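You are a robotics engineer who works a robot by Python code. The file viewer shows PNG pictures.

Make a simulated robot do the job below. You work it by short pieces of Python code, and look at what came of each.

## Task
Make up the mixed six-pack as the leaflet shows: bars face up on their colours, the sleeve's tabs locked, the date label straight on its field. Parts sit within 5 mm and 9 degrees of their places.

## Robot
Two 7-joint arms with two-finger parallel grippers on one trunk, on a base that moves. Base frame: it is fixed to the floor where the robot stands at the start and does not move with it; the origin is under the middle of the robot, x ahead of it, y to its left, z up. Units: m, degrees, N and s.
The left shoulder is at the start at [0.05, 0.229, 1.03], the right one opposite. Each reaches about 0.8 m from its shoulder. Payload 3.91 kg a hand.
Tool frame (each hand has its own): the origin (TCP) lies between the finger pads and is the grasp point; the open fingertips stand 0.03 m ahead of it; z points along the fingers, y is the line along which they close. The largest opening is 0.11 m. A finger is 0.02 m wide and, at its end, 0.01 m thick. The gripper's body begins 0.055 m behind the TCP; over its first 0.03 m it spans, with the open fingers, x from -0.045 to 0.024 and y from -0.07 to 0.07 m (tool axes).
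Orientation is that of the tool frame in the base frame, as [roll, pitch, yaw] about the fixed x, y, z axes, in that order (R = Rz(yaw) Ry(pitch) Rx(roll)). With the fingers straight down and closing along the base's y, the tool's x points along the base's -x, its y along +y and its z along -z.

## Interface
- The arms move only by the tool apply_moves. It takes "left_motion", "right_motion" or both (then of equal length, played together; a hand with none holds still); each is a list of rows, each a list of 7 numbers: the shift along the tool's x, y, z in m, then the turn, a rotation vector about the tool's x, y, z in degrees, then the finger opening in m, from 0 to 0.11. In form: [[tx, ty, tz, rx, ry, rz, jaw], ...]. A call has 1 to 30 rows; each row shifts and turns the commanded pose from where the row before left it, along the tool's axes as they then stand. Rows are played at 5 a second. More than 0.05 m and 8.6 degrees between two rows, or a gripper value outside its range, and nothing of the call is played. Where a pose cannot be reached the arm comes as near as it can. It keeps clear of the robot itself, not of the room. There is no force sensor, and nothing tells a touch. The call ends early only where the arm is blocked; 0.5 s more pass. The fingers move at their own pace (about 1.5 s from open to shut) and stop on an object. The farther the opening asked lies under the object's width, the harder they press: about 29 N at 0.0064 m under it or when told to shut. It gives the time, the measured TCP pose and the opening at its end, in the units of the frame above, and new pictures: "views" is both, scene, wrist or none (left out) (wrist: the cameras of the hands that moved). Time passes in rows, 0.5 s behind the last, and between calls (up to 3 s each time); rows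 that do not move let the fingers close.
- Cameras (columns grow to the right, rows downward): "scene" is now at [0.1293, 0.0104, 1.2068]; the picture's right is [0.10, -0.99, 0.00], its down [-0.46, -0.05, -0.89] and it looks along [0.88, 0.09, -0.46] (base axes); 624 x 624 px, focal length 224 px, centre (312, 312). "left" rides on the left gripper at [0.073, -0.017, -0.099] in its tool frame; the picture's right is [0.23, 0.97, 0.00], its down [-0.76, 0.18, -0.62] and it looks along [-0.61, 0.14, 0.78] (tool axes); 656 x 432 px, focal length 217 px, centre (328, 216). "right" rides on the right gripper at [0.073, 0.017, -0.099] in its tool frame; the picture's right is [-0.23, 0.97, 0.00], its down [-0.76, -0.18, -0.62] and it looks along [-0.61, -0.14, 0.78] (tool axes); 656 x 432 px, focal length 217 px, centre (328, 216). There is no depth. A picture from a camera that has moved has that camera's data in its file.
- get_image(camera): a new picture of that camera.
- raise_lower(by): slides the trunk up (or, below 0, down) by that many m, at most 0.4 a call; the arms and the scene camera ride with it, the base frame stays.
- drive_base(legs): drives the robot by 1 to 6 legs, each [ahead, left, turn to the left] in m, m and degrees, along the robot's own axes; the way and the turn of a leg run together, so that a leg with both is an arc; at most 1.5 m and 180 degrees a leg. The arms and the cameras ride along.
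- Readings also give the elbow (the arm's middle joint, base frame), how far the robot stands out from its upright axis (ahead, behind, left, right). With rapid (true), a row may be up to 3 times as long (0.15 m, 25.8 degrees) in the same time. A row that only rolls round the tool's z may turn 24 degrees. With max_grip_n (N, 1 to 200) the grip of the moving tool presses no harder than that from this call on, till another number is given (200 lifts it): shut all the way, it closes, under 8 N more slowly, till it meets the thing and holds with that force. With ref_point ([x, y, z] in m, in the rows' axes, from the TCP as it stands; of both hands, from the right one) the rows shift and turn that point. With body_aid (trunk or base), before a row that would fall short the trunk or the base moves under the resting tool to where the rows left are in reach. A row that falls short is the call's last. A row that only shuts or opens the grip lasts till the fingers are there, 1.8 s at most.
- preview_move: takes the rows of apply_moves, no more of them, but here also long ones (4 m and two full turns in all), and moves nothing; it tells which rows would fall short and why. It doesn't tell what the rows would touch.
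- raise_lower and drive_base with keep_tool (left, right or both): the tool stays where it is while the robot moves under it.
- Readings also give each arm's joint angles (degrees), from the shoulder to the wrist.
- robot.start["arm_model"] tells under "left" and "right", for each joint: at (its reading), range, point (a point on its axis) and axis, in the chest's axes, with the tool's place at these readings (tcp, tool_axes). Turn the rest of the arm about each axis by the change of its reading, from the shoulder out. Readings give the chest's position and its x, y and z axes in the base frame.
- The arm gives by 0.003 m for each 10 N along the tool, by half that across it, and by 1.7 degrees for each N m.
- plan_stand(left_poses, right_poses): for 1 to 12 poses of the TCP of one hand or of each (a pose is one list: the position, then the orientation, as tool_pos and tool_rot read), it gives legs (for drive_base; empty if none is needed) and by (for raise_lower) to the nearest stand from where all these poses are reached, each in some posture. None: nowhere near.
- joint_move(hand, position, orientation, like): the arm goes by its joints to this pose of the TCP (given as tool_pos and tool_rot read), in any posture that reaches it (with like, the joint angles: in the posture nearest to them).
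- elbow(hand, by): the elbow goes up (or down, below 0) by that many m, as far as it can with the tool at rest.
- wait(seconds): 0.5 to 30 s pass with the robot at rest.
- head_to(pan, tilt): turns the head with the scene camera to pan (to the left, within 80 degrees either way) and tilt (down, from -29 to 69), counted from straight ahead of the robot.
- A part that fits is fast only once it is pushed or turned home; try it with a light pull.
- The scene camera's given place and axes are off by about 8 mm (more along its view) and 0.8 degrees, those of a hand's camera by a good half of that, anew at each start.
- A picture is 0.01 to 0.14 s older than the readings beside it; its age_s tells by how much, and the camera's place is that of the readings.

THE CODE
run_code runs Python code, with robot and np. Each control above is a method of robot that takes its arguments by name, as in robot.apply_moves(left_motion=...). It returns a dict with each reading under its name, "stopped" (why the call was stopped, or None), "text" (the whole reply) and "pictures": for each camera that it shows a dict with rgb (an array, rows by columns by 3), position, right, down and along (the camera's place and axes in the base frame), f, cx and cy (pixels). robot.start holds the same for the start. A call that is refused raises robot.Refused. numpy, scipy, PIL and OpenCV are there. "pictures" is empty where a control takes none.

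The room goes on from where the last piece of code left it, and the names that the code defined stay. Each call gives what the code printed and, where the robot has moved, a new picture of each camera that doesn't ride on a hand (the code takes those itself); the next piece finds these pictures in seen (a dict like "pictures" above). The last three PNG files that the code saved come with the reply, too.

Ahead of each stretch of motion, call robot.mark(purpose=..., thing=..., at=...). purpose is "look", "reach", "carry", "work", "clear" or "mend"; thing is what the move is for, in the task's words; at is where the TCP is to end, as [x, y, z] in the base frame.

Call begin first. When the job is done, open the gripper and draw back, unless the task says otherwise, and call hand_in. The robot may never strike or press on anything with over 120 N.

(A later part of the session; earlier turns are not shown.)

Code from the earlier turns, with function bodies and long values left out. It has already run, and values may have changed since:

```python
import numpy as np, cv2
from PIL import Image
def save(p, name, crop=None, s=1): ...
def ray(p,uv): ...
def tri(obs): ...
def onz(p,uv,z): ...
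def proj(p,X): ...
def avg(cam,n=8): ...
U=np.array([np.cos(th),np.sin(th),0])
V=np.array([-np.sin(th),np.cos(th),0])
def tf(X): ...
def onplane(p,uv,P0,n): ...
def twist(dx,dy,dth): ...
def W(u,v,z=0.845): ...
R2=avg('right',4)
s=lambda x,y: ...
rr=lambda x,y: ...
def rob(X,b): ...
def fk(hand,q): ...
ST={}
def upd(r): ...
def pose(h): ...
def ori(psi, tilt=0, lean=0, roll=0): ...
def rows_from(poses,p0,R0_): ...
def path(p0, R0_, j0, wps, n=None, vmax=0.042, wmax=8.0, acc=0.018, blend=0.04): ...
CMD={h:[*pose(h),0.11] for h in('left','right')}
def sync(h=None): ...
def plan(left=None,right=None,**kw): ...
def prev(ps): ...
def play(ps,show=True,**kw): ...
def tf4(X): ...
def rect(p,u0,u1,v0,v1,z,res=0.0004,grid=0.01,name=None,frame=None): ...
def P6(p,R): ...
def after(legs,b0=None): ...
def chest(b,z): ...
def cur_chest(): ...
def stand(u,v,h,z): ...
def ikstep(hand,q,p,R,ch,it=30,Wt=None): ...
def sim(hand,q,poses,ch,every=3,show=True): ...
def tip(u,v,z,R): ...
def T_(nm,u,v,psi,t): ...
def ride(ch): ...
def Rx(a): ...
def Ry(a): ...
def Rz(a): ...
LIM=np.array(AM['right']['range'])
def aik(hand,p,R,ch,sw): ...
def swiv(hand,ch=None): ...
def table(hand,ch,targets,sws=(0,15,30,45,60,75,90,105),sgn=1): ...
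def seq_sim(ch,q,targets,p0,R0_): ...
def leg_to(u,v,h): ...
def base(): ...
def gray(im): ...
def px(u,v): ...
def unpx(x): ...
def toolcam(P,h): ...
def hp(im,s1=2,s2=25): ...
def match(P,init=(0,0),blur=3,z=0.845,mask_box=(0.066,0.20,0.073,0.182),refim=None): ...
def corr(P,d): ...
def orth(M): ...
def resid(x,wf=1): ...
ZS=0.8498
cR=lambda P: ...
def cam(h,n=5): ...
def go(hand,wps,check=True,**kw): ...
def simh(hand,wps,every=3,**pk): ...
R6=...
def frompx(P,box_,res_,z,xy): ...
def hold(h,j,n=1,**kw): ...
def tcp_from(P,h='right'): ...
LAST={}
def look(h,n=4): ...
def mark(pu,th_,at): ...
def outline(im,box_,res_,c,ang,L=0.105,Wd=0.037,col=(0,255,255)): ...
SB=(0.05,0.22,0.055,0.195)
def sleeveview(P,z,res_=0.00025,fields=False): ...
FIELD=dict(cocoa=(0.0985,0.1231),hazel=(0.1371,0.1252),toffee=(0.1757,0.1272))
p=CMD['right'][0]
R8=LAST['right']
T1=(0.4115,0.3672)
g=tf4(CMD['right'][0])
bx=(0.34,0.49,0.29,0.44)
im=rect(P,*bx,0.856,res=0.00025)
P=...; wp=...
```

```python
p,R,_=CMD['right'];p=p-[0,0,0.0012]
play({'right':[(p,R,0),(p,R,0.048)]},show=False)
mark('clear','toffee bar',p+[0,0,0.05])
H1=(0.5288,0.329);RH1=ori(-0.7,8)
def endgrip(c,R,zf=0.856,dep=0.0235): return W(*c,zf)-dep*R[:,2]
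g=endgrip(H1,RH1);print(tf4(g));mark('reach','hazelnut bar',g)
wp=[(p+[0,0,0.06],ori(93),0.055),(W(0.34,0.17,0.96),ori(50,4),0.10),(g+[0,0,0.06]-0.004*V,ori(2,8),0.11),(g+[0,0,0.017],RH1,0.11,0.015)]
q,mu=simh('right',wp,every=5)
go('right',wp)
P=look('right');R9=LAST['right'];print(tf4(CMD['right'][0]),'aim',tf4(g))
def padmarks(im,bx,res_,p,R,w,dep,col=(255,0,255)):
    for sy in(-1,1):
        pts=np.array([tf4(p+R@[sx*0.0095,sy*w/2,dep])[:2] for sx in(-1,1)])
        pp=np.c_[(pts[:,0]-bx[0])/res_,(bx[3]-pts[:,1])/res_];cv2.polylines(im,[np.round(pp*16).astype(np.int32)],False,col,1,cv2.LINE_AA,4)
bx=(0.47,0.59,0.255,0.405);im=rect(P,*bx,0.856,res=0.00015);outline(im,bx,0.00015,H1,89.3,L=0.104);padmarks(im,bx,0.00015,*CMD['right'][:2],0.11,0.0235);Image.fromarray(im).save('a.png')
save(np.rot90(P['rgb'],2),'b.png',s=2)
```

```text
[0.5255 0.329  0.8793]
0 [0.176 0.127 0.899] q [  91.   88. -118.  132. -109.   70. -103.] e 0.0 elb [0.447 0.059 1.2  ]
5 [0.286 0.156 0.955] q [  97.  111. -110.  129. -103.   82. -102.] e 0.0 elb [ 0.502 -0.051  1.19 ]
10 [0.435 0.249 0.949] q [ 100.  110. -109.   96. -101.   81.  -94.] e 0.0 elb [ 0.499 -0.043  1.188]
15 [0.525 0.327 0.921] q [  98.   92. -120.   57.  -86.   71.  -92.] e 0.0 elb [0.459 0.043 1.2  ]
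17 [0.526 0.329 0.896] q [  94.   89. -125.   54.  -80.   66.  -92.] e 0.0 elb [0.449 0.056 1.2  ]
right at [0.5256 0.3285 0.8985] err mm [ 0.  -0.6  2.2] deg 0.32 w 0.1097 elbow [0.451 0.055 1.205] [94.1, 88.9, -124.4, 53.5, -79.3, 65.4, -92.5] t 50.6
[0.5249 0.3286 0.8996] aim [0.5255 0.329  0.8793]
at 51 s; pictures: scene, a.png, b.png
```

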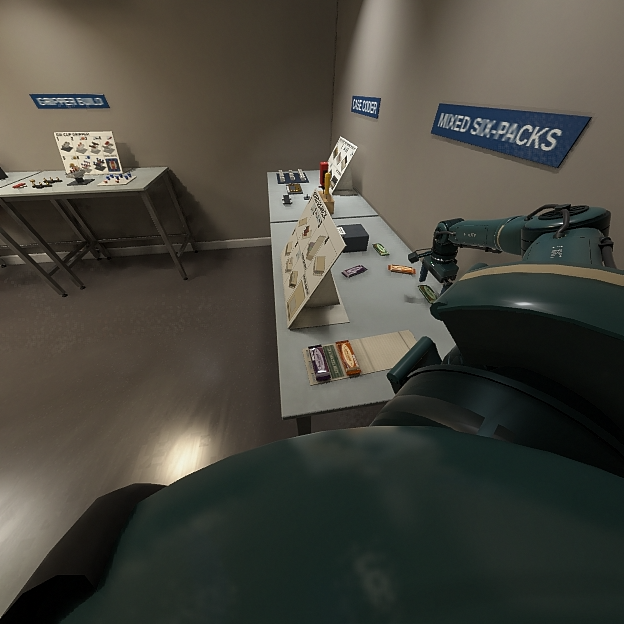

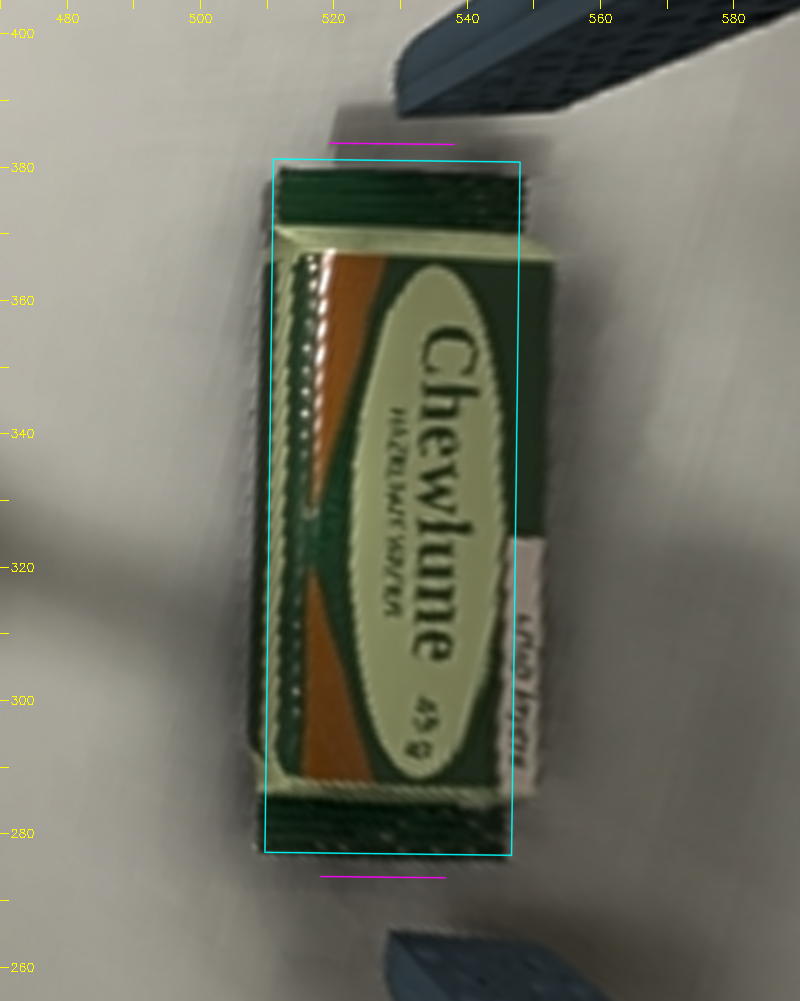

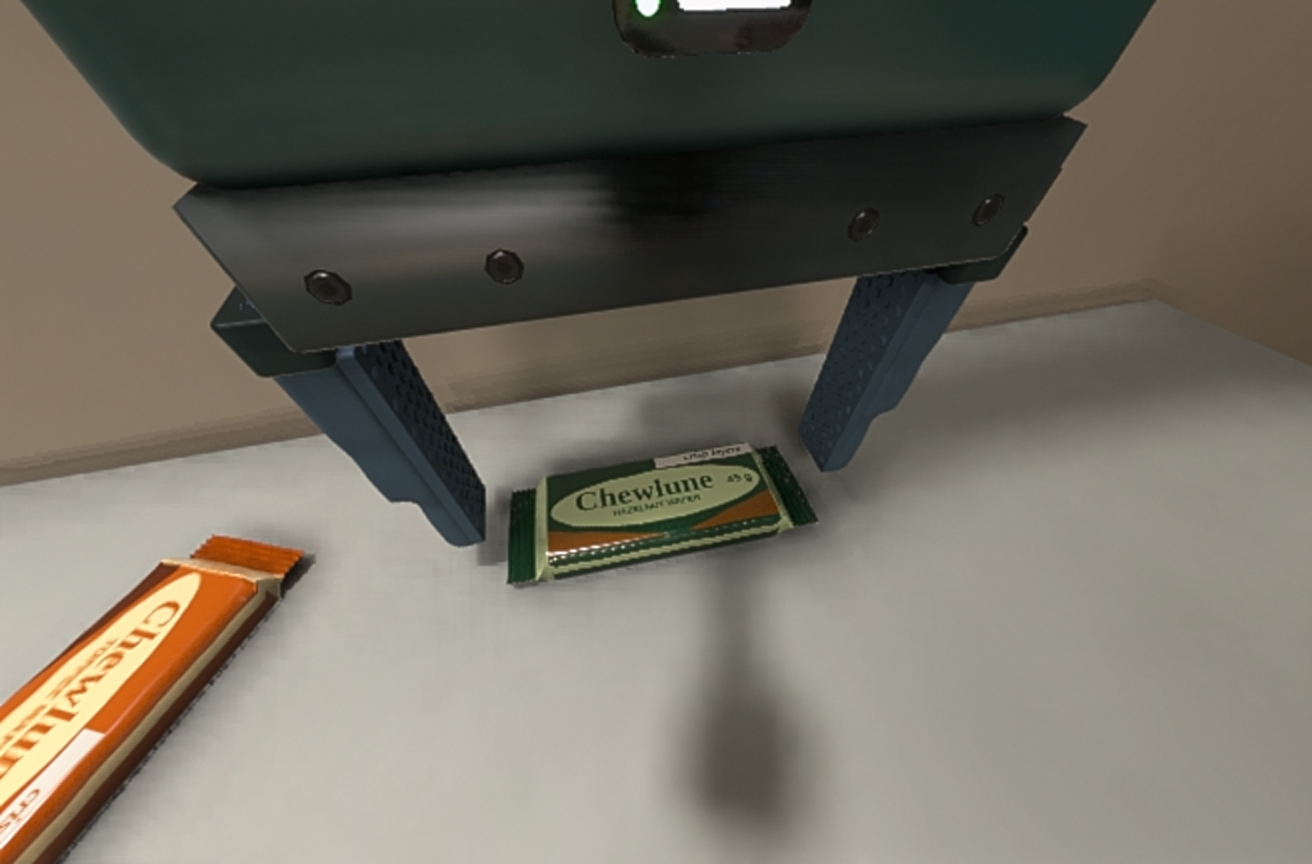

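```python
H1=(0.5285,0.328);g=endgrip(H1,RH1)+[0,0,0.0007]
go('right',[(g,RH1,0.11)],vmax=0.01)
P=look('right');print(tf4(CMD['right'][0]),'aim',tf4(g))
im=rect(P,*bx,0.856,res=0.0002);outline(im,bx,0.0002,H1,89.3,L=0.104);padmarks(im,bx,0.0002,*CMD['right'][:2],0.11,0.0235)
if abs(tf4(CMD['right'][0])[1]-H1[1])<0.003:
    hold('right',0.0,max_grip_n=6)
    P=look('right');print(tf4(CMD['right'][0]));G=tf4(CMD['right'][0])
    im2=rect(P,*bx,0.856,res=0.0002);outline(im2,bx,0.0002,H1,89.3,L=0.104);padmarks(im2,bx,0.0002,*CMD['right'][:2],ST['right_width'],0.0235);im=np.hstack([im,im2])
Image.fromarray(im).save('a.png');save(np.rot90(P['rgb'],2),'b.png',(190,160,470,330),4)
```

```text
right at [0.5262 0.3286 0.8806] err mm [1.  0.6 0.6] deg 0.32 w 0.1097 elbow [0.441 0.065 1.198] [89.9, 86.4, -126.6, 51.1, -73.8, 61.5, -94.0] t 51.5
[0.5249 0.3274 0.8807] aim [0.5252 0.328  0.88  ]
right at [0.5264 0.3284 0.8806] err mm [ 1.5  1.  -0.1] deg 0.27 w 0.1034 elbow [0.443 0.063 1.201] [89.9, 86.5, -126.5, 51.1, -74.0, 61.5, -93.9] t 52.5
[0.5251 0.3272 0.8807]
at 53 s; pictures: scene, a.png, b.png
```

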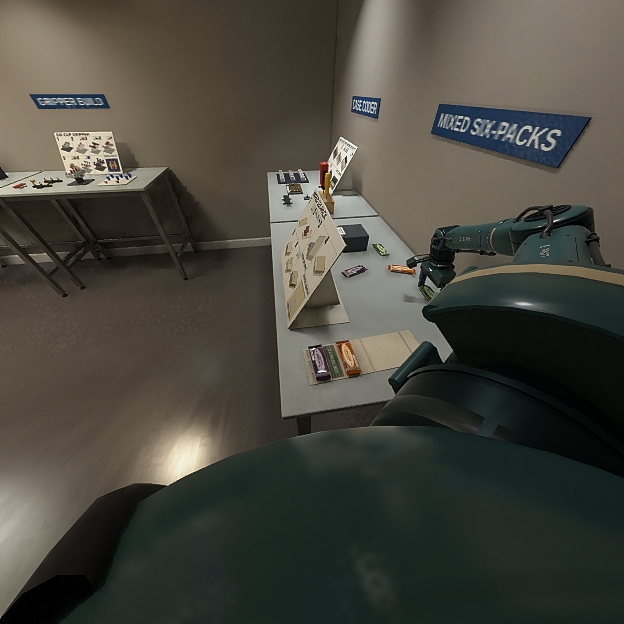

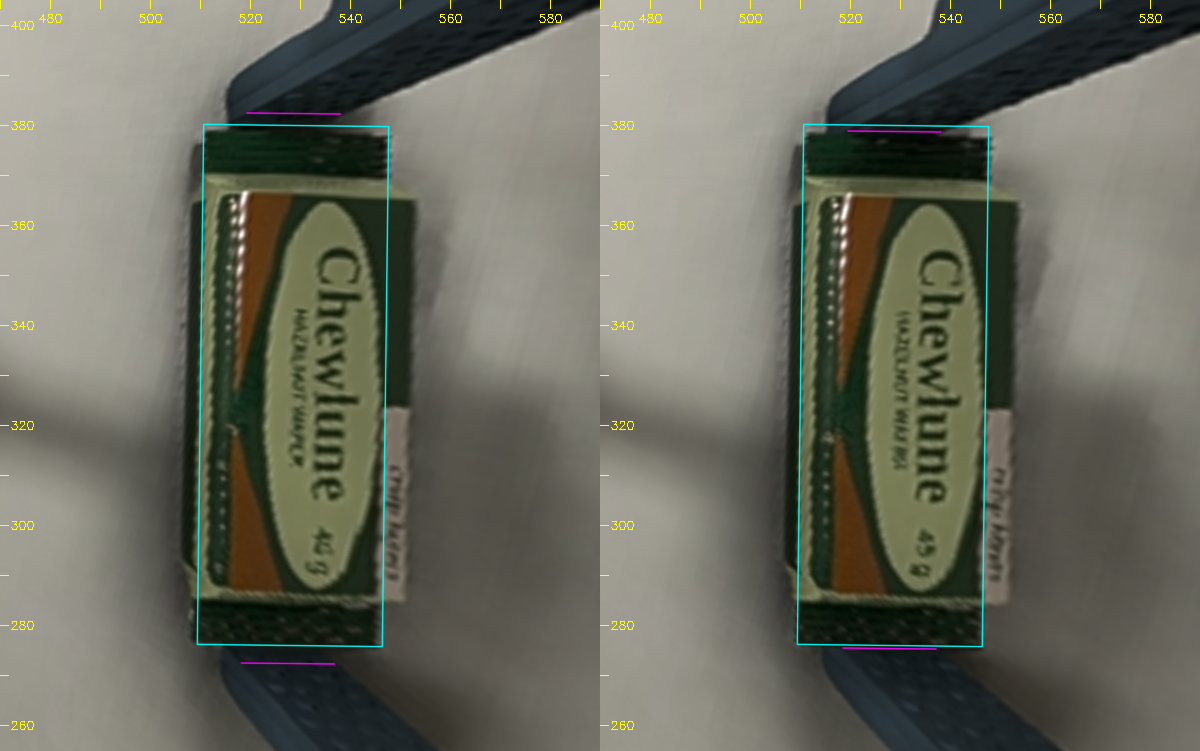

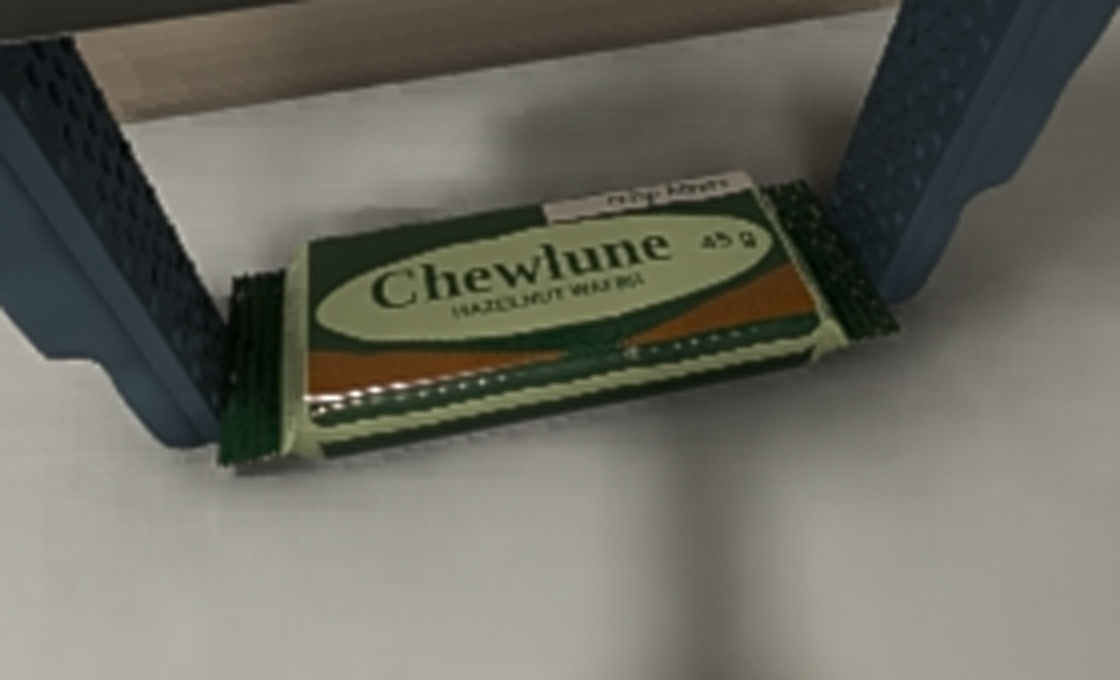

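```python
p,R,_=CMD['right'];OFF=R.T@(W(0.5287,0.3272,0.856)-p);print(OFF)
def tcp_for(c,zf,R): return W(*c,zf)-R@OFF
RP=ori(3,8);f=FIELD['hazel'];g=tcp_for(f,0.8585,RP);mark('carry','hazelnut bar',g)
wp=[(p+[0,0,0.06]-0.004*V,ori(0,8),0),(W(0.33,0.15,0.955),ori(2,8),0),(g+[0,0,0.065]+0.003*U,RP,0),(g+[0,0,0.022],RP,0,0.015)]
go('right',wp,blend=0.03)
P=look('right');p,R,_=CMD['right'];c=tf4(p+R@OFF);print('bar',c,f)
Image.fromarray(np.hstack([sleeveview(P,0.8585),sleeveview(P,c[2])])).save('a.png');save(np.rot90(P['rgb'],2),'b.png',(190,130,470,350),4)
```

```text
[-0.00019714  0.00012645  0.02492319]
right at [0.1327 0.1258 0.9016] err mm [-0.7  0.9 -3.6] deg 0.28 w 0.1034 elbow [0.385 0.116 1.199] [85.0, 72.8, -112.2, 128.6, -109.1, 78.5, -0.4] t 56.4
bar [0.1366 0.1272 0.8759] (0.1371, 0.1252)
at 56 s; pictures: scene, a.png, b.png
```

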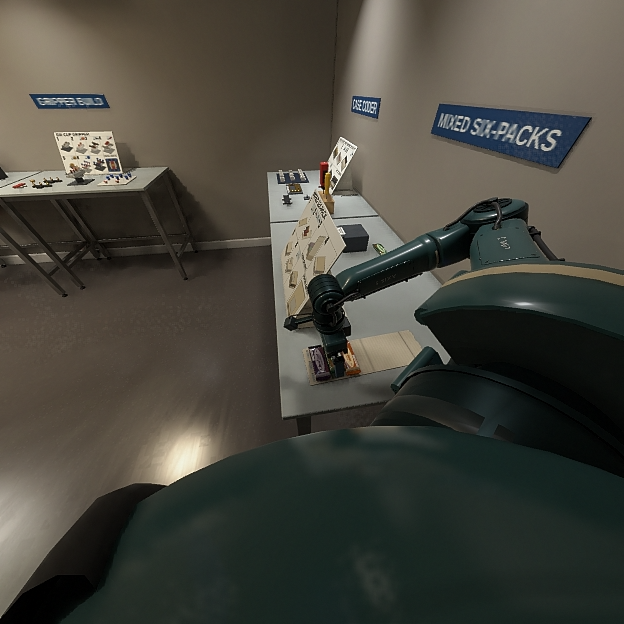

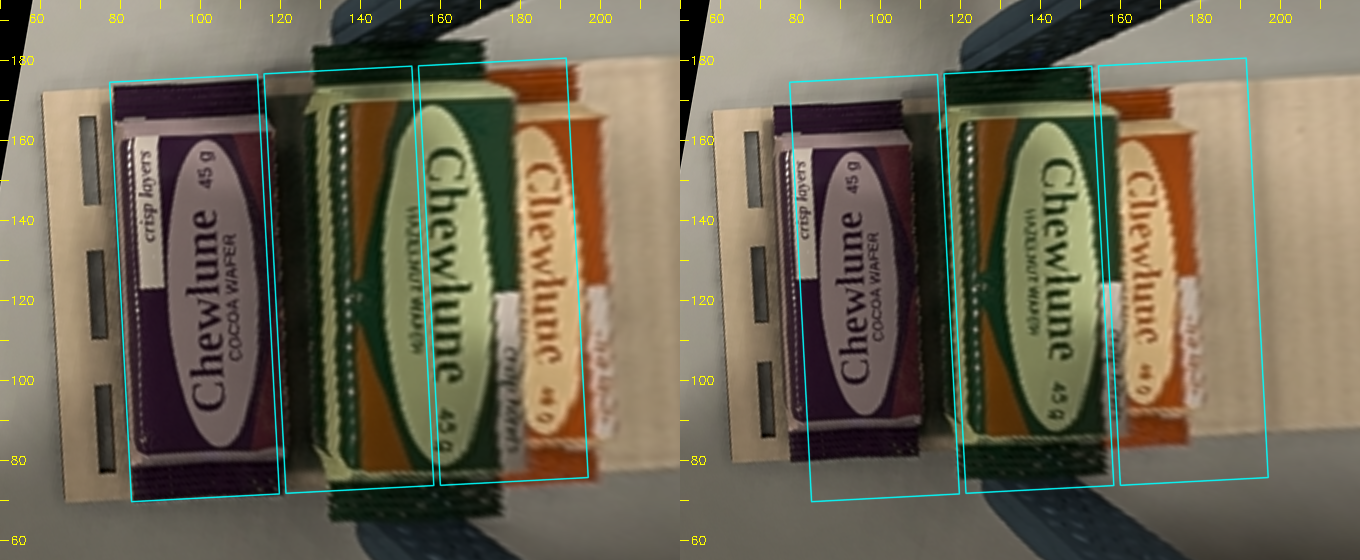

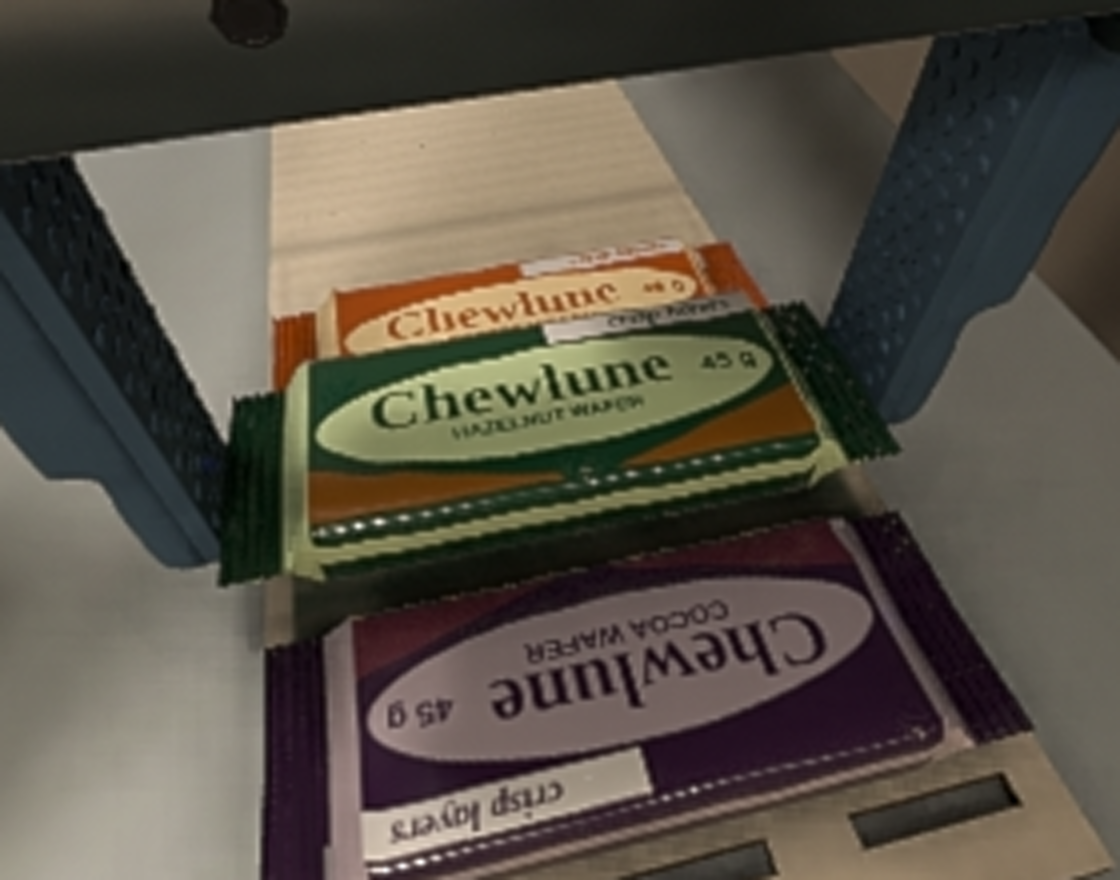

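```python
g=tcp_for((0.1369,0.1255),0.8585,RP)
go('right',[(g,RP,0)],vmax=0.008)
P=look('right');p,R,_=CMD['right'];c=tf4(p+R@OFF);print('bar',c,f)
Image.fromarray(np.hstack([sleeveview(P,0.8585),sleeveview(P,ZS,fields=True)])).save('a.png')
```

```text
right at [0.1342 0.1256 0.885 ] err mm [1.  0.4 1.8] deg 0.23 w 0.1034 elbow [0.382 0.117 1.19 ] [82.7, 71.9, -113.1, 127.3, -111.4, 76.2, 0.2] t 57.3
bar [0.1382 0.1263 0.8602] (0.1371, 0.1252)
at 57 s; pictures: scene, a.png
```

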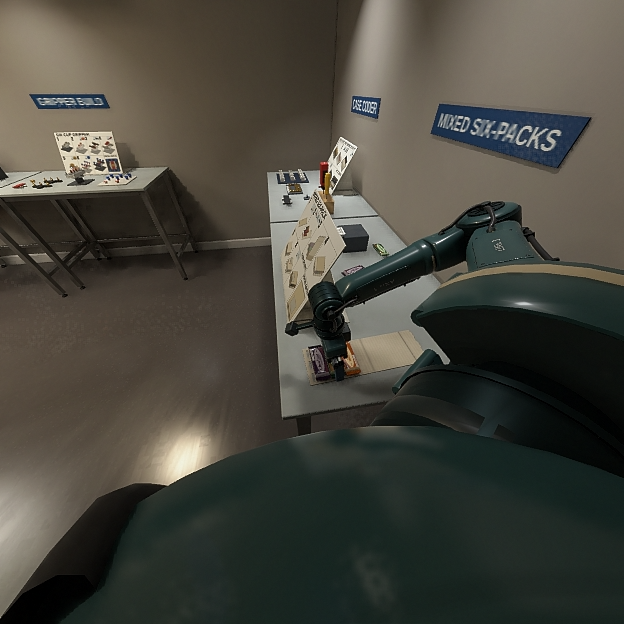

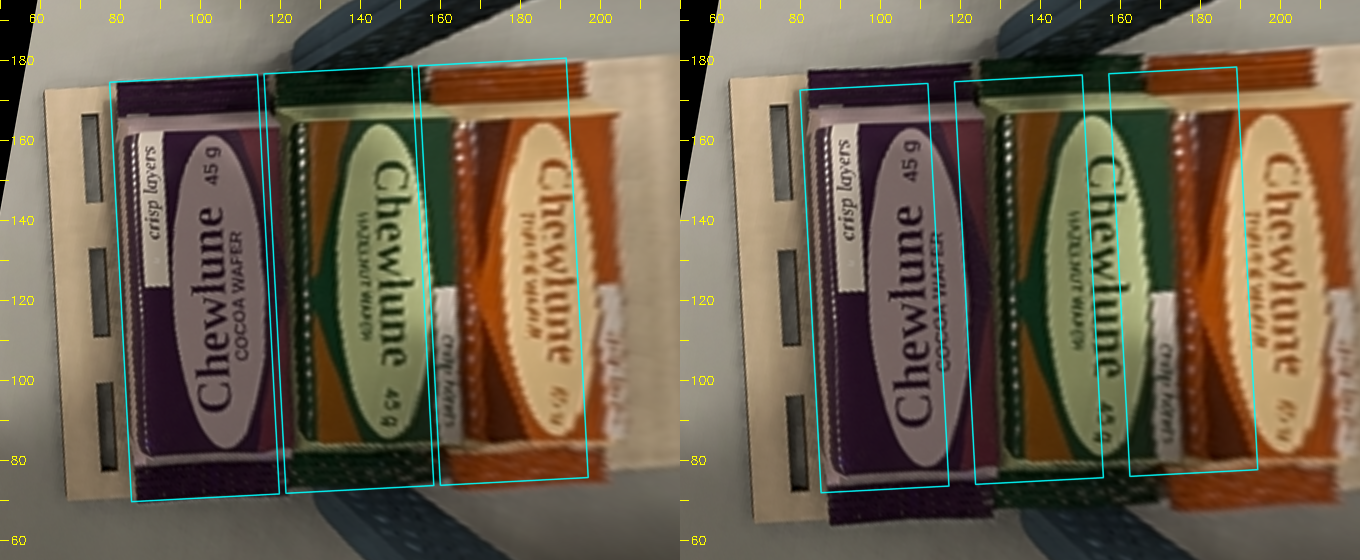

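```python
Image.fromarray(np.hstack([sleeveview(P,0.8605),rect(P,*SB,0.8515,res=0.00025)])).save('a.png')
Image.fromarray(np.hstack([rect(cR(Q),0.25,0.58,0.43,0.72,0.856,res=0.0005) for Q in(R6,R2)])).save('b.png')
Image.fromarray(np.hstack([rect(cR(Q),0.25,0.58,0.43,0.72,0.856,res=0.0005) for Q in(R8,R9)])).save('c.png')
print(ST['trunk travel left (down, up)'],swiv('right'))
```

```text
[-0.431, 0.072] 77.44890301118329
at 57 s; pictures: a.png, b.png, c.png
```

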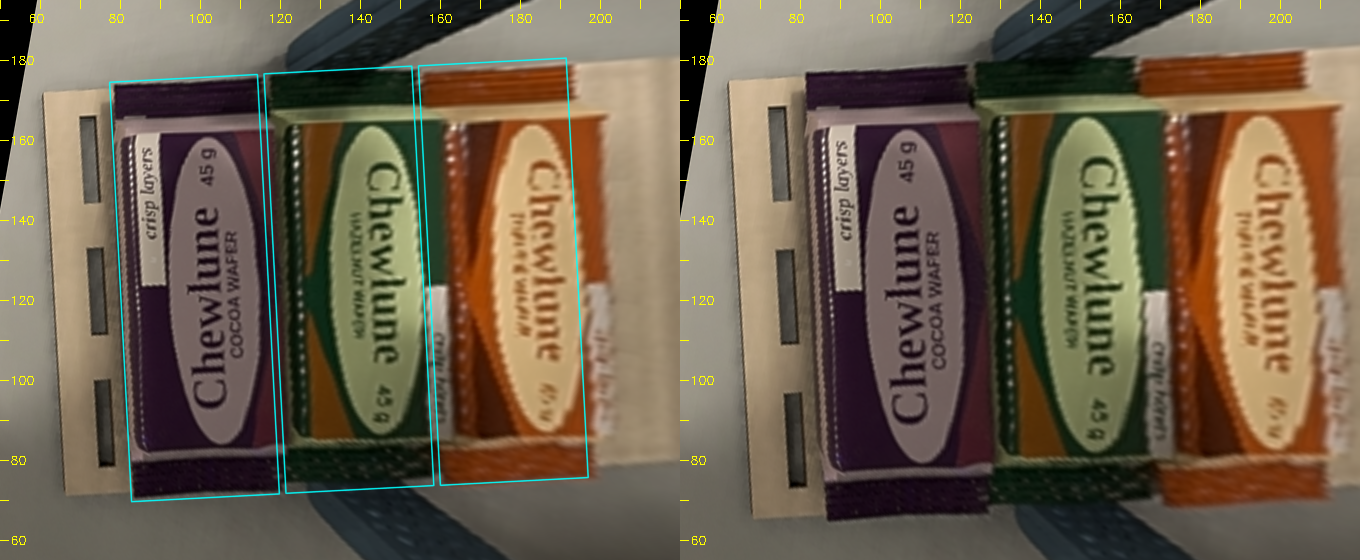

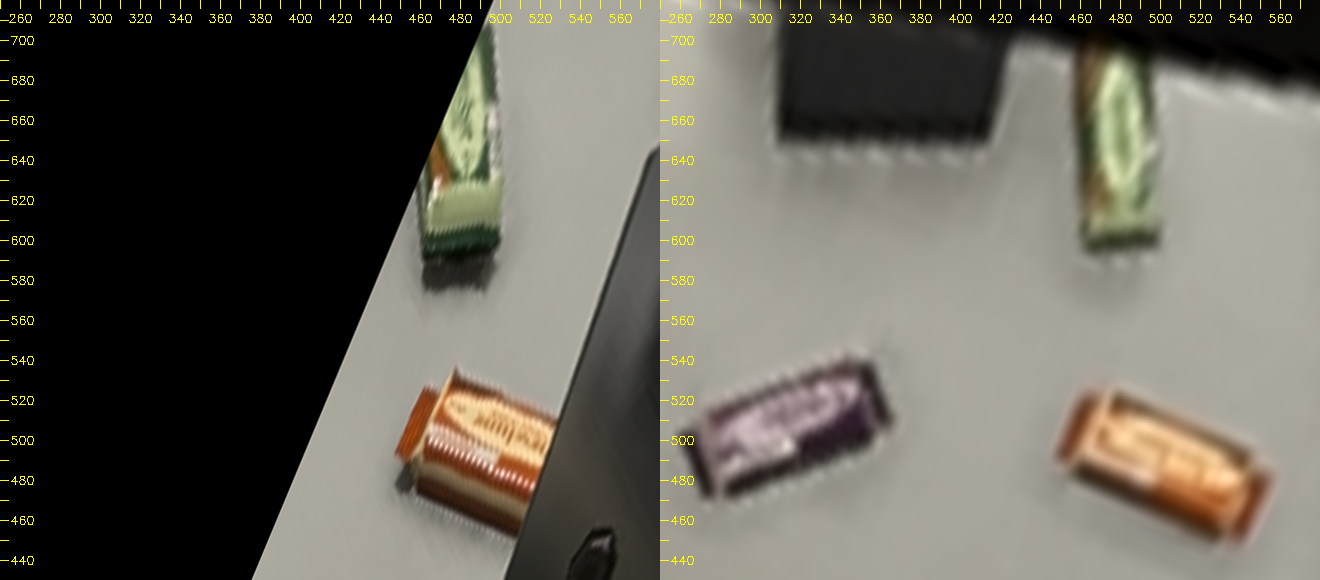

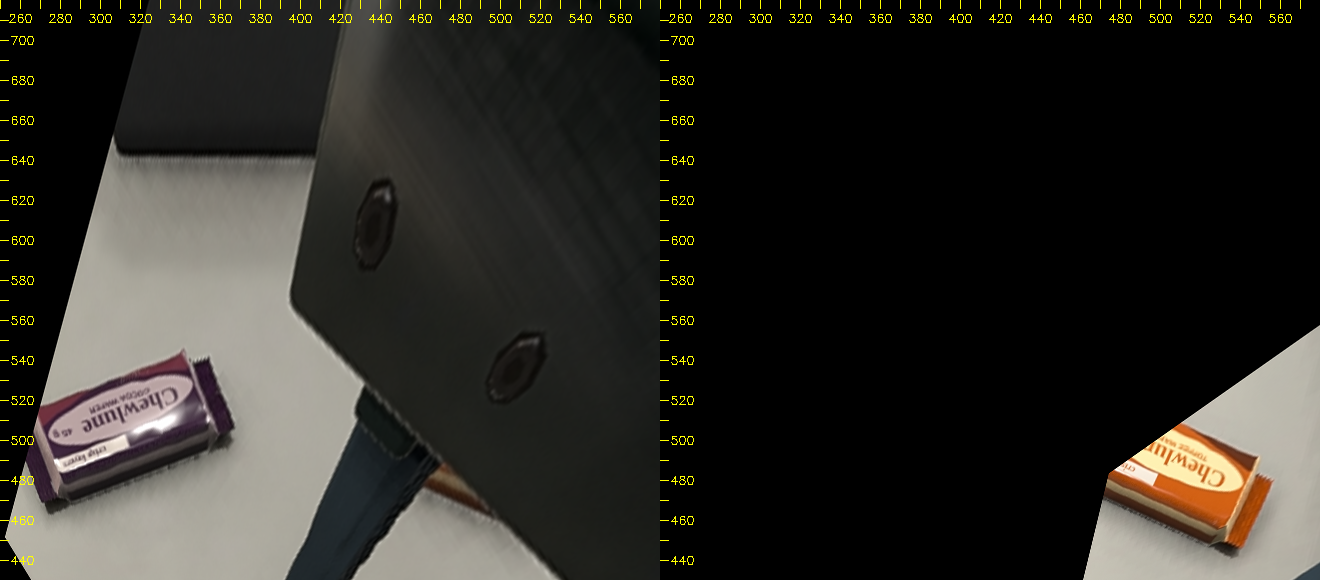

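```python
def run_sim(hand,q,p0,R0_,wps,ch,label='',every=4):
    ps=path(p0,R0_,.1,[(w[0],w[1],.1) for w in wps],vmax=0.02,wmax=4);mu=-9;me=0;ml=9;mm=99
    for (pp,RR,_) in ps:
        q,e,pts=ikstep(hand,q,pp,RR,ch);mu=max(mu,tf(pts[3])[0]);me=max(me,e);mm=min(mm,(q-LIM[:,0]).min(),(LIM[:,1]-q).min())
        for a_,b_ in((pts[1],pts[3]),(pts[3],pts[5]),(pts[5],pp-0.06*RR[:,2])):
            for t in np.linspace(0,1,8): ml=min(ml,leaf_d(tf4(a_+(b_-a_)*t)))
    print(label,'maxu %.3f err %.4f leaf %.3f lim %.0f'%(mu,me,ml,mm),q.round(0),'elb',tf(pts[3]));return q,ps[-1][0],ps[-1][1]
LP=np.array([(0.03+(0.195-0.03)*t,0.85+(1.113-0.85)*t) for t in np.linspace(0,1,30)]+[(0.22+(0.165-0.22)*t,0.85+0.22*t) for t in np.linspace(0,1,20)])
def leaf_d(x): return np.sqrt((np.min(np.hypot(LP[:,0]-x[0],LP[:,1]-x[2])))**2+max(0,0.25-x[1],x[1]-0.68)**2)
def drive_sim(hand,q,p,R,s0,s1,label=''):
    mu=-9;me=0
    for f_ in np.linspace(0,1,12)[1:]:
        q,e,pts=ikstep(hand,q,p,R,stand(*(np.array(s0)*(1-f_)+np.array(s1)*f_)));mu=max(mu,tf(pts[3])[0]);me=max(me,e)
    print(label,'maxu %.3f err %.4f'%(mu,me),q.round(0),'elb',tf(pts[3]));return q
A0=(0.033,-0.296,123,1.21);A1=(0.033,-0.296,123,1.11);B1=(0.25,-0.29,155,1.11);A3=(0.033,-0.296,123,1.27)
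RH2=ori(-86,-38);p,R,_=CMD['right'];q=np.array(ST['right_joint angles'])
PRE=W(0.35,0.52,0.97)
q,p,R=run_sim('right',q,p,R,[(p+[0,0,0.07],R),(W(0.33,0.17,0.98),ori(-30,-5)),(W(0.36,0.36,0.98),ori(-70,-25)),(PRE,RH2)],stand(*A0),'out')
q=drive_sim('right',q,p,R,A0,A1,'lower');q=drive_sim('right',q,p,R,A1,B1,'toB')
g=W(0.4777,0.629,0.856)-0.022*RH2[:,2]
q,p,R=run_sim('right',q,p,R,[(g+[0,0,0.06],RH2),(g,RH2)],stand(*B1),'h2')
q,p,R=run_sim('right',q,p,R,[(g+[0,0,0.06],RH2),(PRE,RH2)],stand(*B1),'back')
q=drive_sim('right',q,p,R,B1,A1,'toA');qA=q.copy()
q,p,R=run_sim('right',q,p,R,[(W(0.34,0.36,0.97),RH2)],stand(*A1),'in')
q=drive_sim('right',q,p,R,A1,A3,'raise')
gp=W(0.138,0.108,0.876)-0.022*RH2[:,2]
q,p,R=run_sim('right',q,p,R,[(W(0.29,0.17,0.96),RH2),(gp+[0,0,0.05],RH2),(gp,RH2)],stand(*A3),'place')
```

```text
out maxu 0.504 err 0.0000 leaf 0.108 lim 10 [  94.   74. -117.   53.  -80.   34.    9.] elb [0.387 0.117 1.208]
lower maxu 0.400 err 0.0000 [ 109.   77. -114.   56.  -89.   50.   10.] elb [0.4   0.106 1.131]
toB maxu 0.515 err 0.0000 [ 118.  116. -101.   88. -123.   72.   33.] elb [0.515 0.156 1.052]
h2 maxu 0.515 err 0.0000 leaf 0.175 lim 15 [ 135.  103. -132.   33.  -92.   46.   -8.] elb [0.459 0.202 1.06 ]
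back maxu 0.517 err 0.0000 leaf 0.163 lim 22 [ 115.  116. -100.   88. -122.   71.   34.] elb [0.517 0.156 1.057]
toA maxu 0.511 err 0.0000 [ 109.   77. -115.   56.  -89.   50.   10.] elb [0.4   0.106 1.131]
in maxu 0.485 err 0.0000 leaf 0.153 lim 32 [ 118.  108. -108.  105. -114.   67.   30.] elb [ 0.485 -0.019  1.069]
raise maxu 0.487 err 0.0000 [ 113.  103. -135.   98. -128.   37.   47.] elb [ 4.790e-01 -1.000e-03  1.236e+00]
place maxu 0.501 err 0.0392 leaf 0.135 lim 0 [  84.   48. -146.  137. -164.   88.  145.] elb [0.269 0.17  1.23 ]
at 57 s; pictures: none, as the robot has not moved
```

```python
def ride2(p,R,s0,s1):
    o0,R0c=stand(*s0);o1,R1c=stand(*s1);return o1+R1c@R0c.T@(p-o0),R1c@R0c.T@R
A2=(0.033,-0.54,135,1.11)
q=np.array([115.,116,-100,88,-122,71,34]);q,e,_=ikstep('right',q,PRE,RH2,stand(*B1))
p,R=ride2(PRE,RH2,B1,A2);print(tf(p))
q,p,R=run_sim('right',q,p,R,[(gp+[0,0,0.06],RH2),(gp,RH2)],stand(*A2),'place h2')
q,p,R=run_sim('right',q,p,R,[(gp+[0,0,0.07],RH2),(W(0.33,0.13,0.97),ori(-100,-30))],stand(*A2),'up')
p,R=ride2(p,R,A2,A1);print('ride',tf(p))
RT2=ori(-115,-30);g=endgrip((0.5025,0.486),RT2)
q,p,R=run_sim('right',q,p,R,[(g+[0,0,0.06],RT2),(g,RT2)],stand(*A1),'t2')
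RP=ori(3,-30);gq=endgrip(FIELD['toffee'],RP,0.876)
q,p,R=run_sim('right',q,p,R,[(g+[0,0,0.06],RT2),(W(0.36,0.19,0.97),ori(-50,-20)),(gq+[0,0,0.05],RP),(gq,RP)],stand(*A1),'place t2')
RC2=ori(-68.7,-25);g=endgrip((0.313,0.505),RC2)
q,p,R=run_sim('right',q,p,R,[(gq+[0,0,0.05],RP),(W(0.32,0.19,0.97),ori(-30,-20)),(g+[0,0,0.06],RC2),(g,RC2)],stand(*A1),'c2')
RP=ori(3,-25);gq=endgrip(FIELD['cocoa'],RP,0.876)
q,p,R=run_sim('right',q,p,R,[(g+[0,0,0.06],RC2),(W(0.32,0.19,0.97),ori(-30,-20)),(gq+[0,0,0.05],RP),(gq,RP)],stand(*A1),'place c2')
```

```text
[0.404 0.187 0.97 ]
place h2 maxu 0.439 err 0.0000 leaf 0.167 lim 20 [ 109.  104. -120.  123. -136.   68.   71.] elb [ 0.411 -0.162  1.082]
up maxu 0.441 err 0.0000 leaf 0.179 lim 20 [ 115.  118.  -98.  103. -117.   83.   38.] elb [ 0.441 -0.223  1.052]
ride [0.463 0.298 0.97 ]
t2 maxu 0.496 err 0.0000 leaf 0.237 lim 26 [  97.   78. -121.   42.  -84.   48.   25.] elb [0.406 0.101 1.11 ]
place t2 maxu 0.497 err 0.0000 leaf 0.122 lim 10 [ 121.  121. -121.  133.  -83.   76.  -46.] elb [ 0.493 -0.079  1.028]
c2 maxu 0.496 err 0.0000 leaf 0.123 lim 10 [  98.   70. -120.   48.  -66.   51.  -16.] elb [0.37  0.129 1.118]
place c2 maxu 0.493 err 0.0000 leaf 0.109 lim 6 [ 119.   99. -127.  137.  -89.   64.  -23.] elb [0.469 0.02  1.084]
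at 57 s; pictures: none, as the robot has not moved
```

```python
p,R,_=CMD['right'];mark('clear','hazelnut bar',p+[0,0,0.06])
hold('right',0.11,show=False)
mark('reach','hazelnut bar',W(0.4777,0.615,0.873))
wp=[(p+[0,0,0.07],R,0.11,0.02),(W(0.33,0.17,0.98),ori(-30,-5),0.09),(W(0.36,0.36,0.98),ori(-70,-25),0.07),(PRE,RH2,0.06)]
go('right',wp)
P=look('right');R10=LAST['right'];save(P,'b.png',s=2)
```

```text
right at [0.3495 0.5189 0.9694] err mm [-0.5 -1.1 -0.6] deg 0.46 w 0.0619 elbow [0.391 0.116 1.21 ] [92.2, 73.2, -115.9, 52.5, -80.4, 33.8, 9.4] t 62.8
at 63 s; pictures: scene, b.png
```

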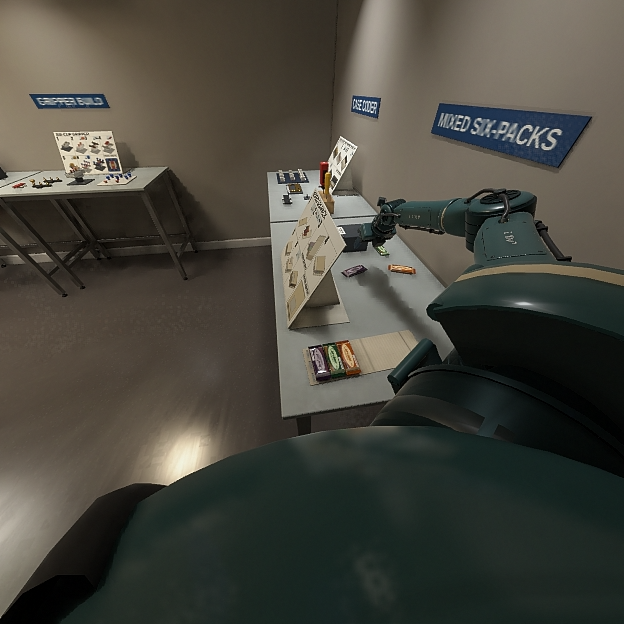

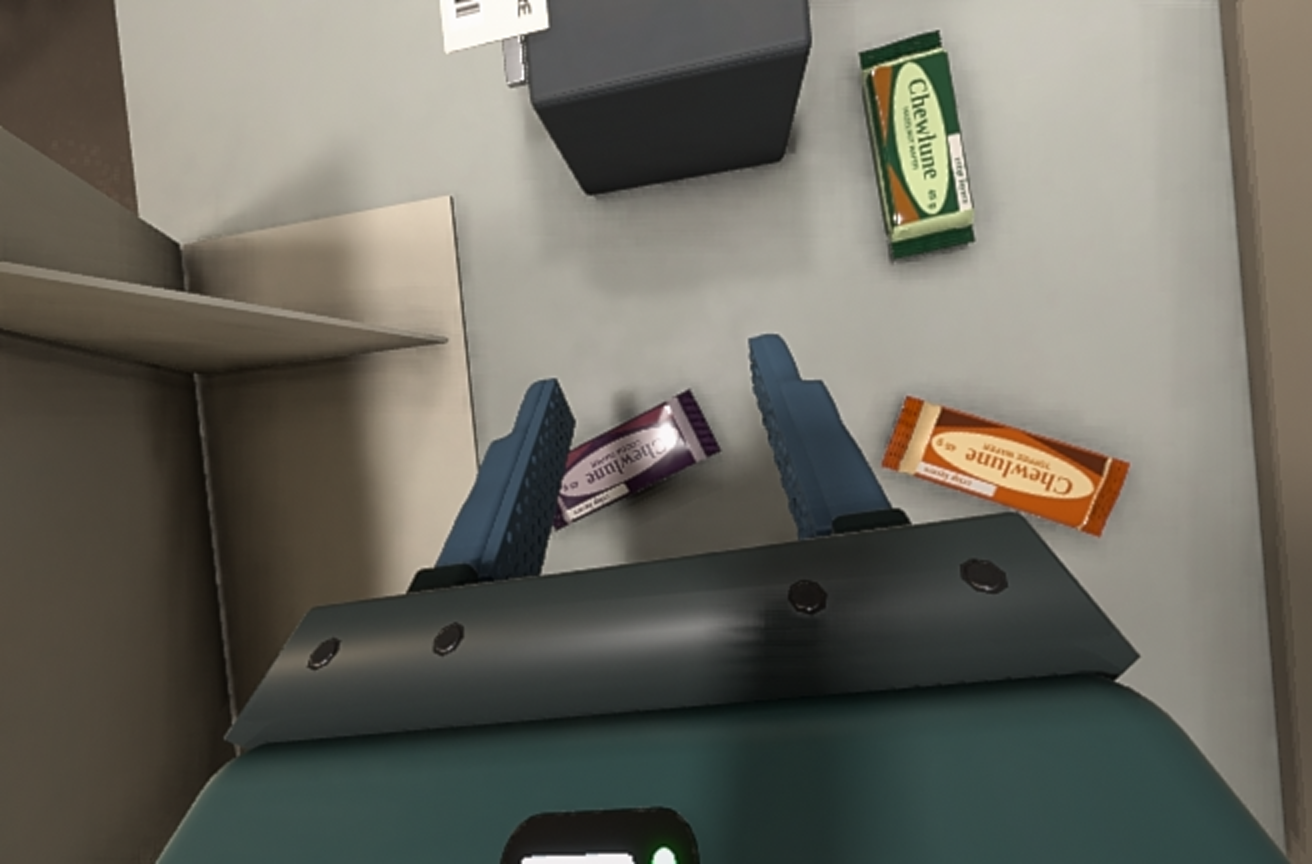

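```python
bx=(0.24,0.58,0.43,0.74);im=rect(P,*bx,0.856,res=0.0003)
outline(im,bx,0.0003,(0.4765,0.646),94,L=0.1035);outline(im,bx,0.0003,(0.5025,0.486),-25,L=0.1035);outline(im,bx,0.0003,(0.313,0.505),21.3,L=0.1035);Image.fromarray(im).save('a.png')
r=upd(robot.raise_lower(by=-0.10,keep_tool='right'));print(r['stopped'],tf4(pose('right')[0]),tf(ST['right_elbow']),ST['chest position'])
leg=leg_to(0.25,-0.297,155);print([after([list(np.array(leg)*f_)]) for f_ in(0.33,0.66,1)])
r=upd(robot.drive_base(legs=[leg],keep_tool='right'));print(r['stopped'],r['text']);print(base(),tf4(pose('right')[0]),tf(ST['right_elbow']))
P=look('right');sync('left');save(P,'b.png',s=2)
```

```text
None [0.35   0.5187 0.969 ] [0.4   0.106 1.137] [0.6487, -0.4141, 1.1142]
[(array([ 0.104, -0.31 ]), np.float64(133.6)), (array([ 0.177, -0.31 ]), np.float64(144.1)), (array([ 0.25 , -0.297]), np.float64(155.0))]
None clock: 70.3
left_tool_pos: [0.4256, -0.588, 1.1893]
left_tool_rot: [180.0, 0.1, -14.2]
left_width: 0.1098
left_joint angles: [-10.5, 131.8, 34.3, 100.1, 134.3, -98.3, 30.4]
left_elbow: [0.6453, -0.7854, 1.3234]
right_tool_pos: [0.7996, 0.453, 0.9688]
right_tool_rot: [-179.9, -38.2, 105.3]
right_width: 0.0607
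right_joint angles: [120.7, 114.7, -103.4, 85.0, -123.4, 70.2, 31.8]
right_elbow: [1.0269, 0.118, 1.0543]
trunk travel left (down, up): [-0.334, 0.169]
robot x, y, heading: [0.8598, -0.3747, 165.7]
stands out: [0.414, 0.295, 0.527, 0.826]
chest position: [0.8603, -0.3702, 1.1124]
chest axes: [[-0.9696, 0.2448, -0.0003], [-0.2448, -0.9696, 0.0], [-0.0003, 0.0001, 1.0]]
head pan, tilt: [-42.0, 45.1]
(array([ 0.251, -0.303]), 153.9) [0.3614 0.5191 0.9688] [0.515 0.145 1.054]
at 70 s; pictures: scene, a.png, b.png
```

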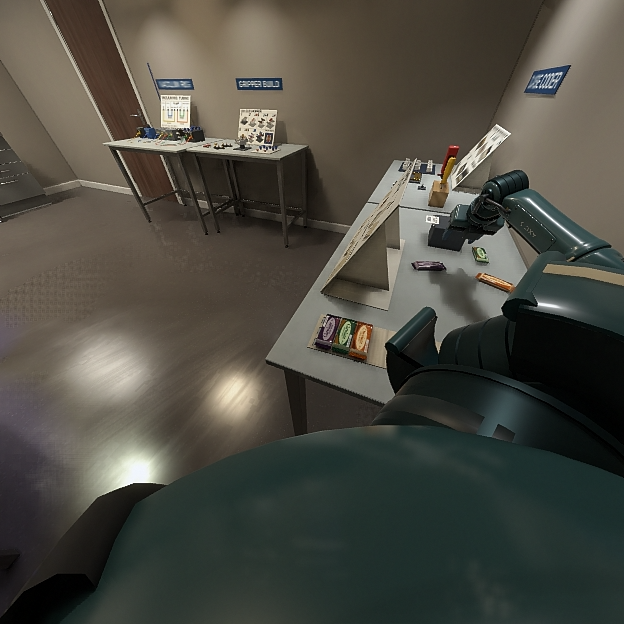

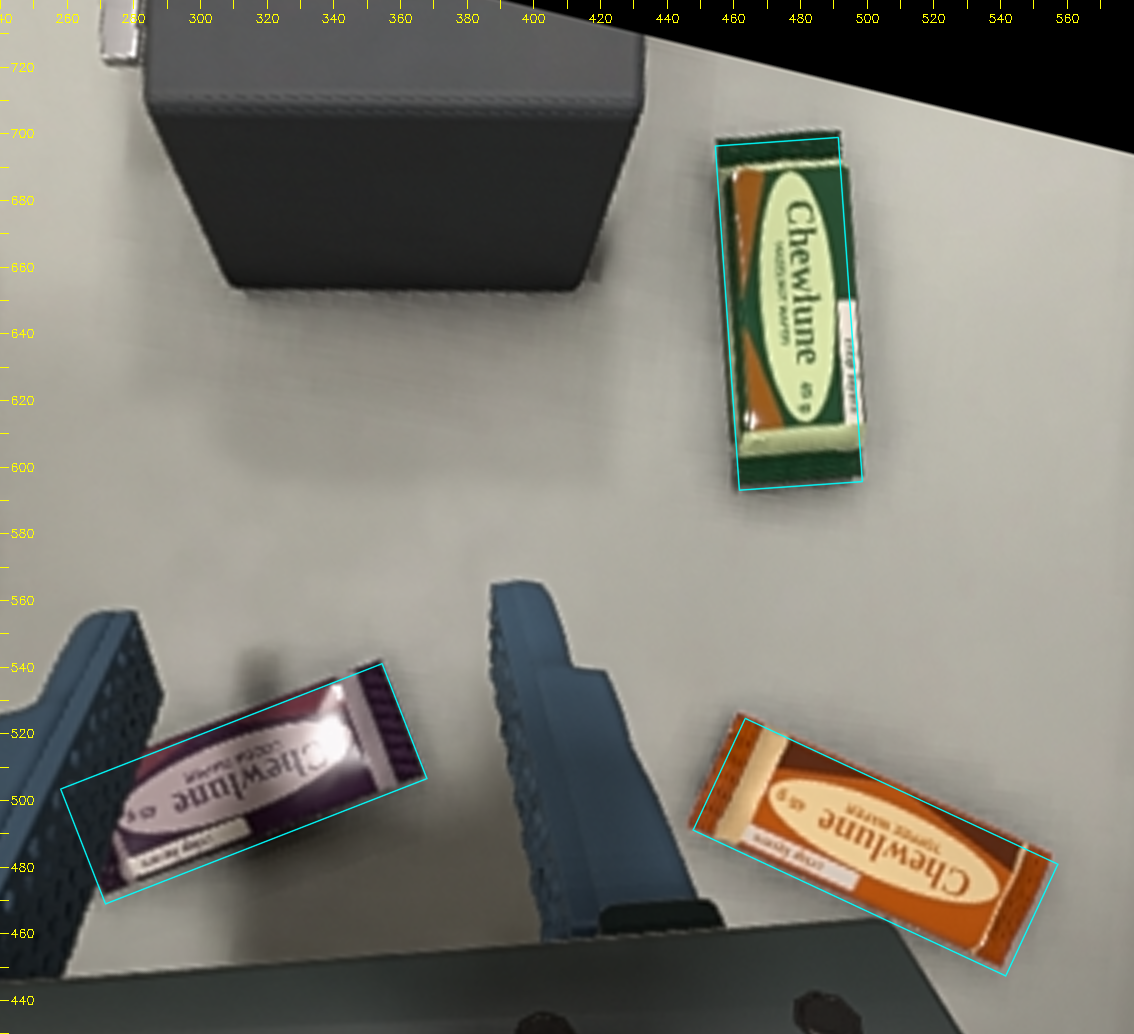

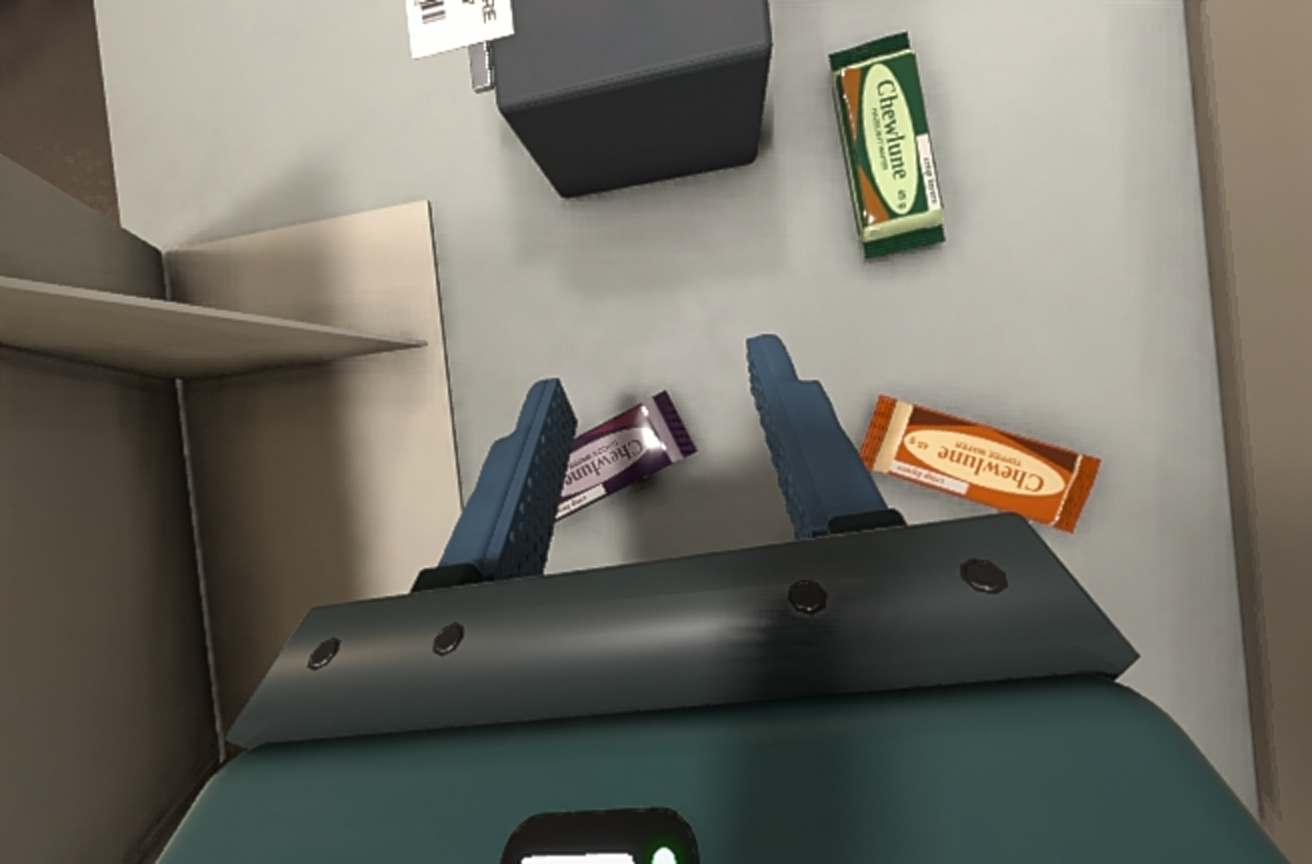

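```python
H2=np.array([0.476,0.647]);ax=np.array([np.cos(np.radians(94)),np.sin(np.radians(94))])
RH2=ori(-86,-42);g=W(*(H2-0.030*ax),0.8475+0.003+0.03*np.cos(np.radians(42))+0.0095*np.sin(np.radians(42)));print(tf4(g))
wp=[(g+[0,0,0.06]-0.012*V-0.01*U,RH2,0.056),(g+[0,0,0.022],RH2,0.056,0.015)]
q,mu=simh('right',wp+[(g,RH2,0.056)],every=3)
r=prev(plan(right=wp+[(g,RH2,0.056)]))
if 'every row is in reach' in r['text'] and mu<0.53:
    go('right',wp);P=look('right');print(tf4(CMD['right'][0]));save(P,'b.png',s=2)
    bx=(0.39,0.55,0.56,0.72);im=rect(P,*bx,0.856,res=0.0002);outline(im,bx,0.0002,H2,94,L=0.1035);padmarks(im,bx,0.0002,*CMD['right'][:2],0.056,0.0235);Image.fromarray(im).save('a.png')
```

```text
[0.4781 0.6171 0.8792]
0 [0.373 0.528 0.966] q [ 121.  114. -103.   82. -123.   69.   29.] e 0.0 elb [0.518 0.149 1.052]
3 [0.449 0.589 0.945] q [ 124.  109. -107.   56. -114.   56.    9.] e 0.0 elb [0.499 0.168 1.059]
6 [0.474 0.612 0.917] q [ 130.  105. -119.   41. -102.   47.   -2.] e 0.0 elb [0.477 0.185 1.066]
9 [0.478 0.617 0.879] q [ 140.  102. -139.   33.  -91.   41.   -8.] e 0.0 elb [0.462 0.194 1.062]
every row is in reach
right at [0.4805 0.6154 0.9001] err mm [ 2.4 -1.6 -1.1] deg 0.22 w 0.0561 elbow [0.465 0.189 1.07 ] [132.9, 102.5, -128.8, 34.9, -93.6, 43.2, -6.2] t 72.2
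[0.4807 0.6161 0.9007]
at 72 s; pictures: scene, b.png, a.png
```

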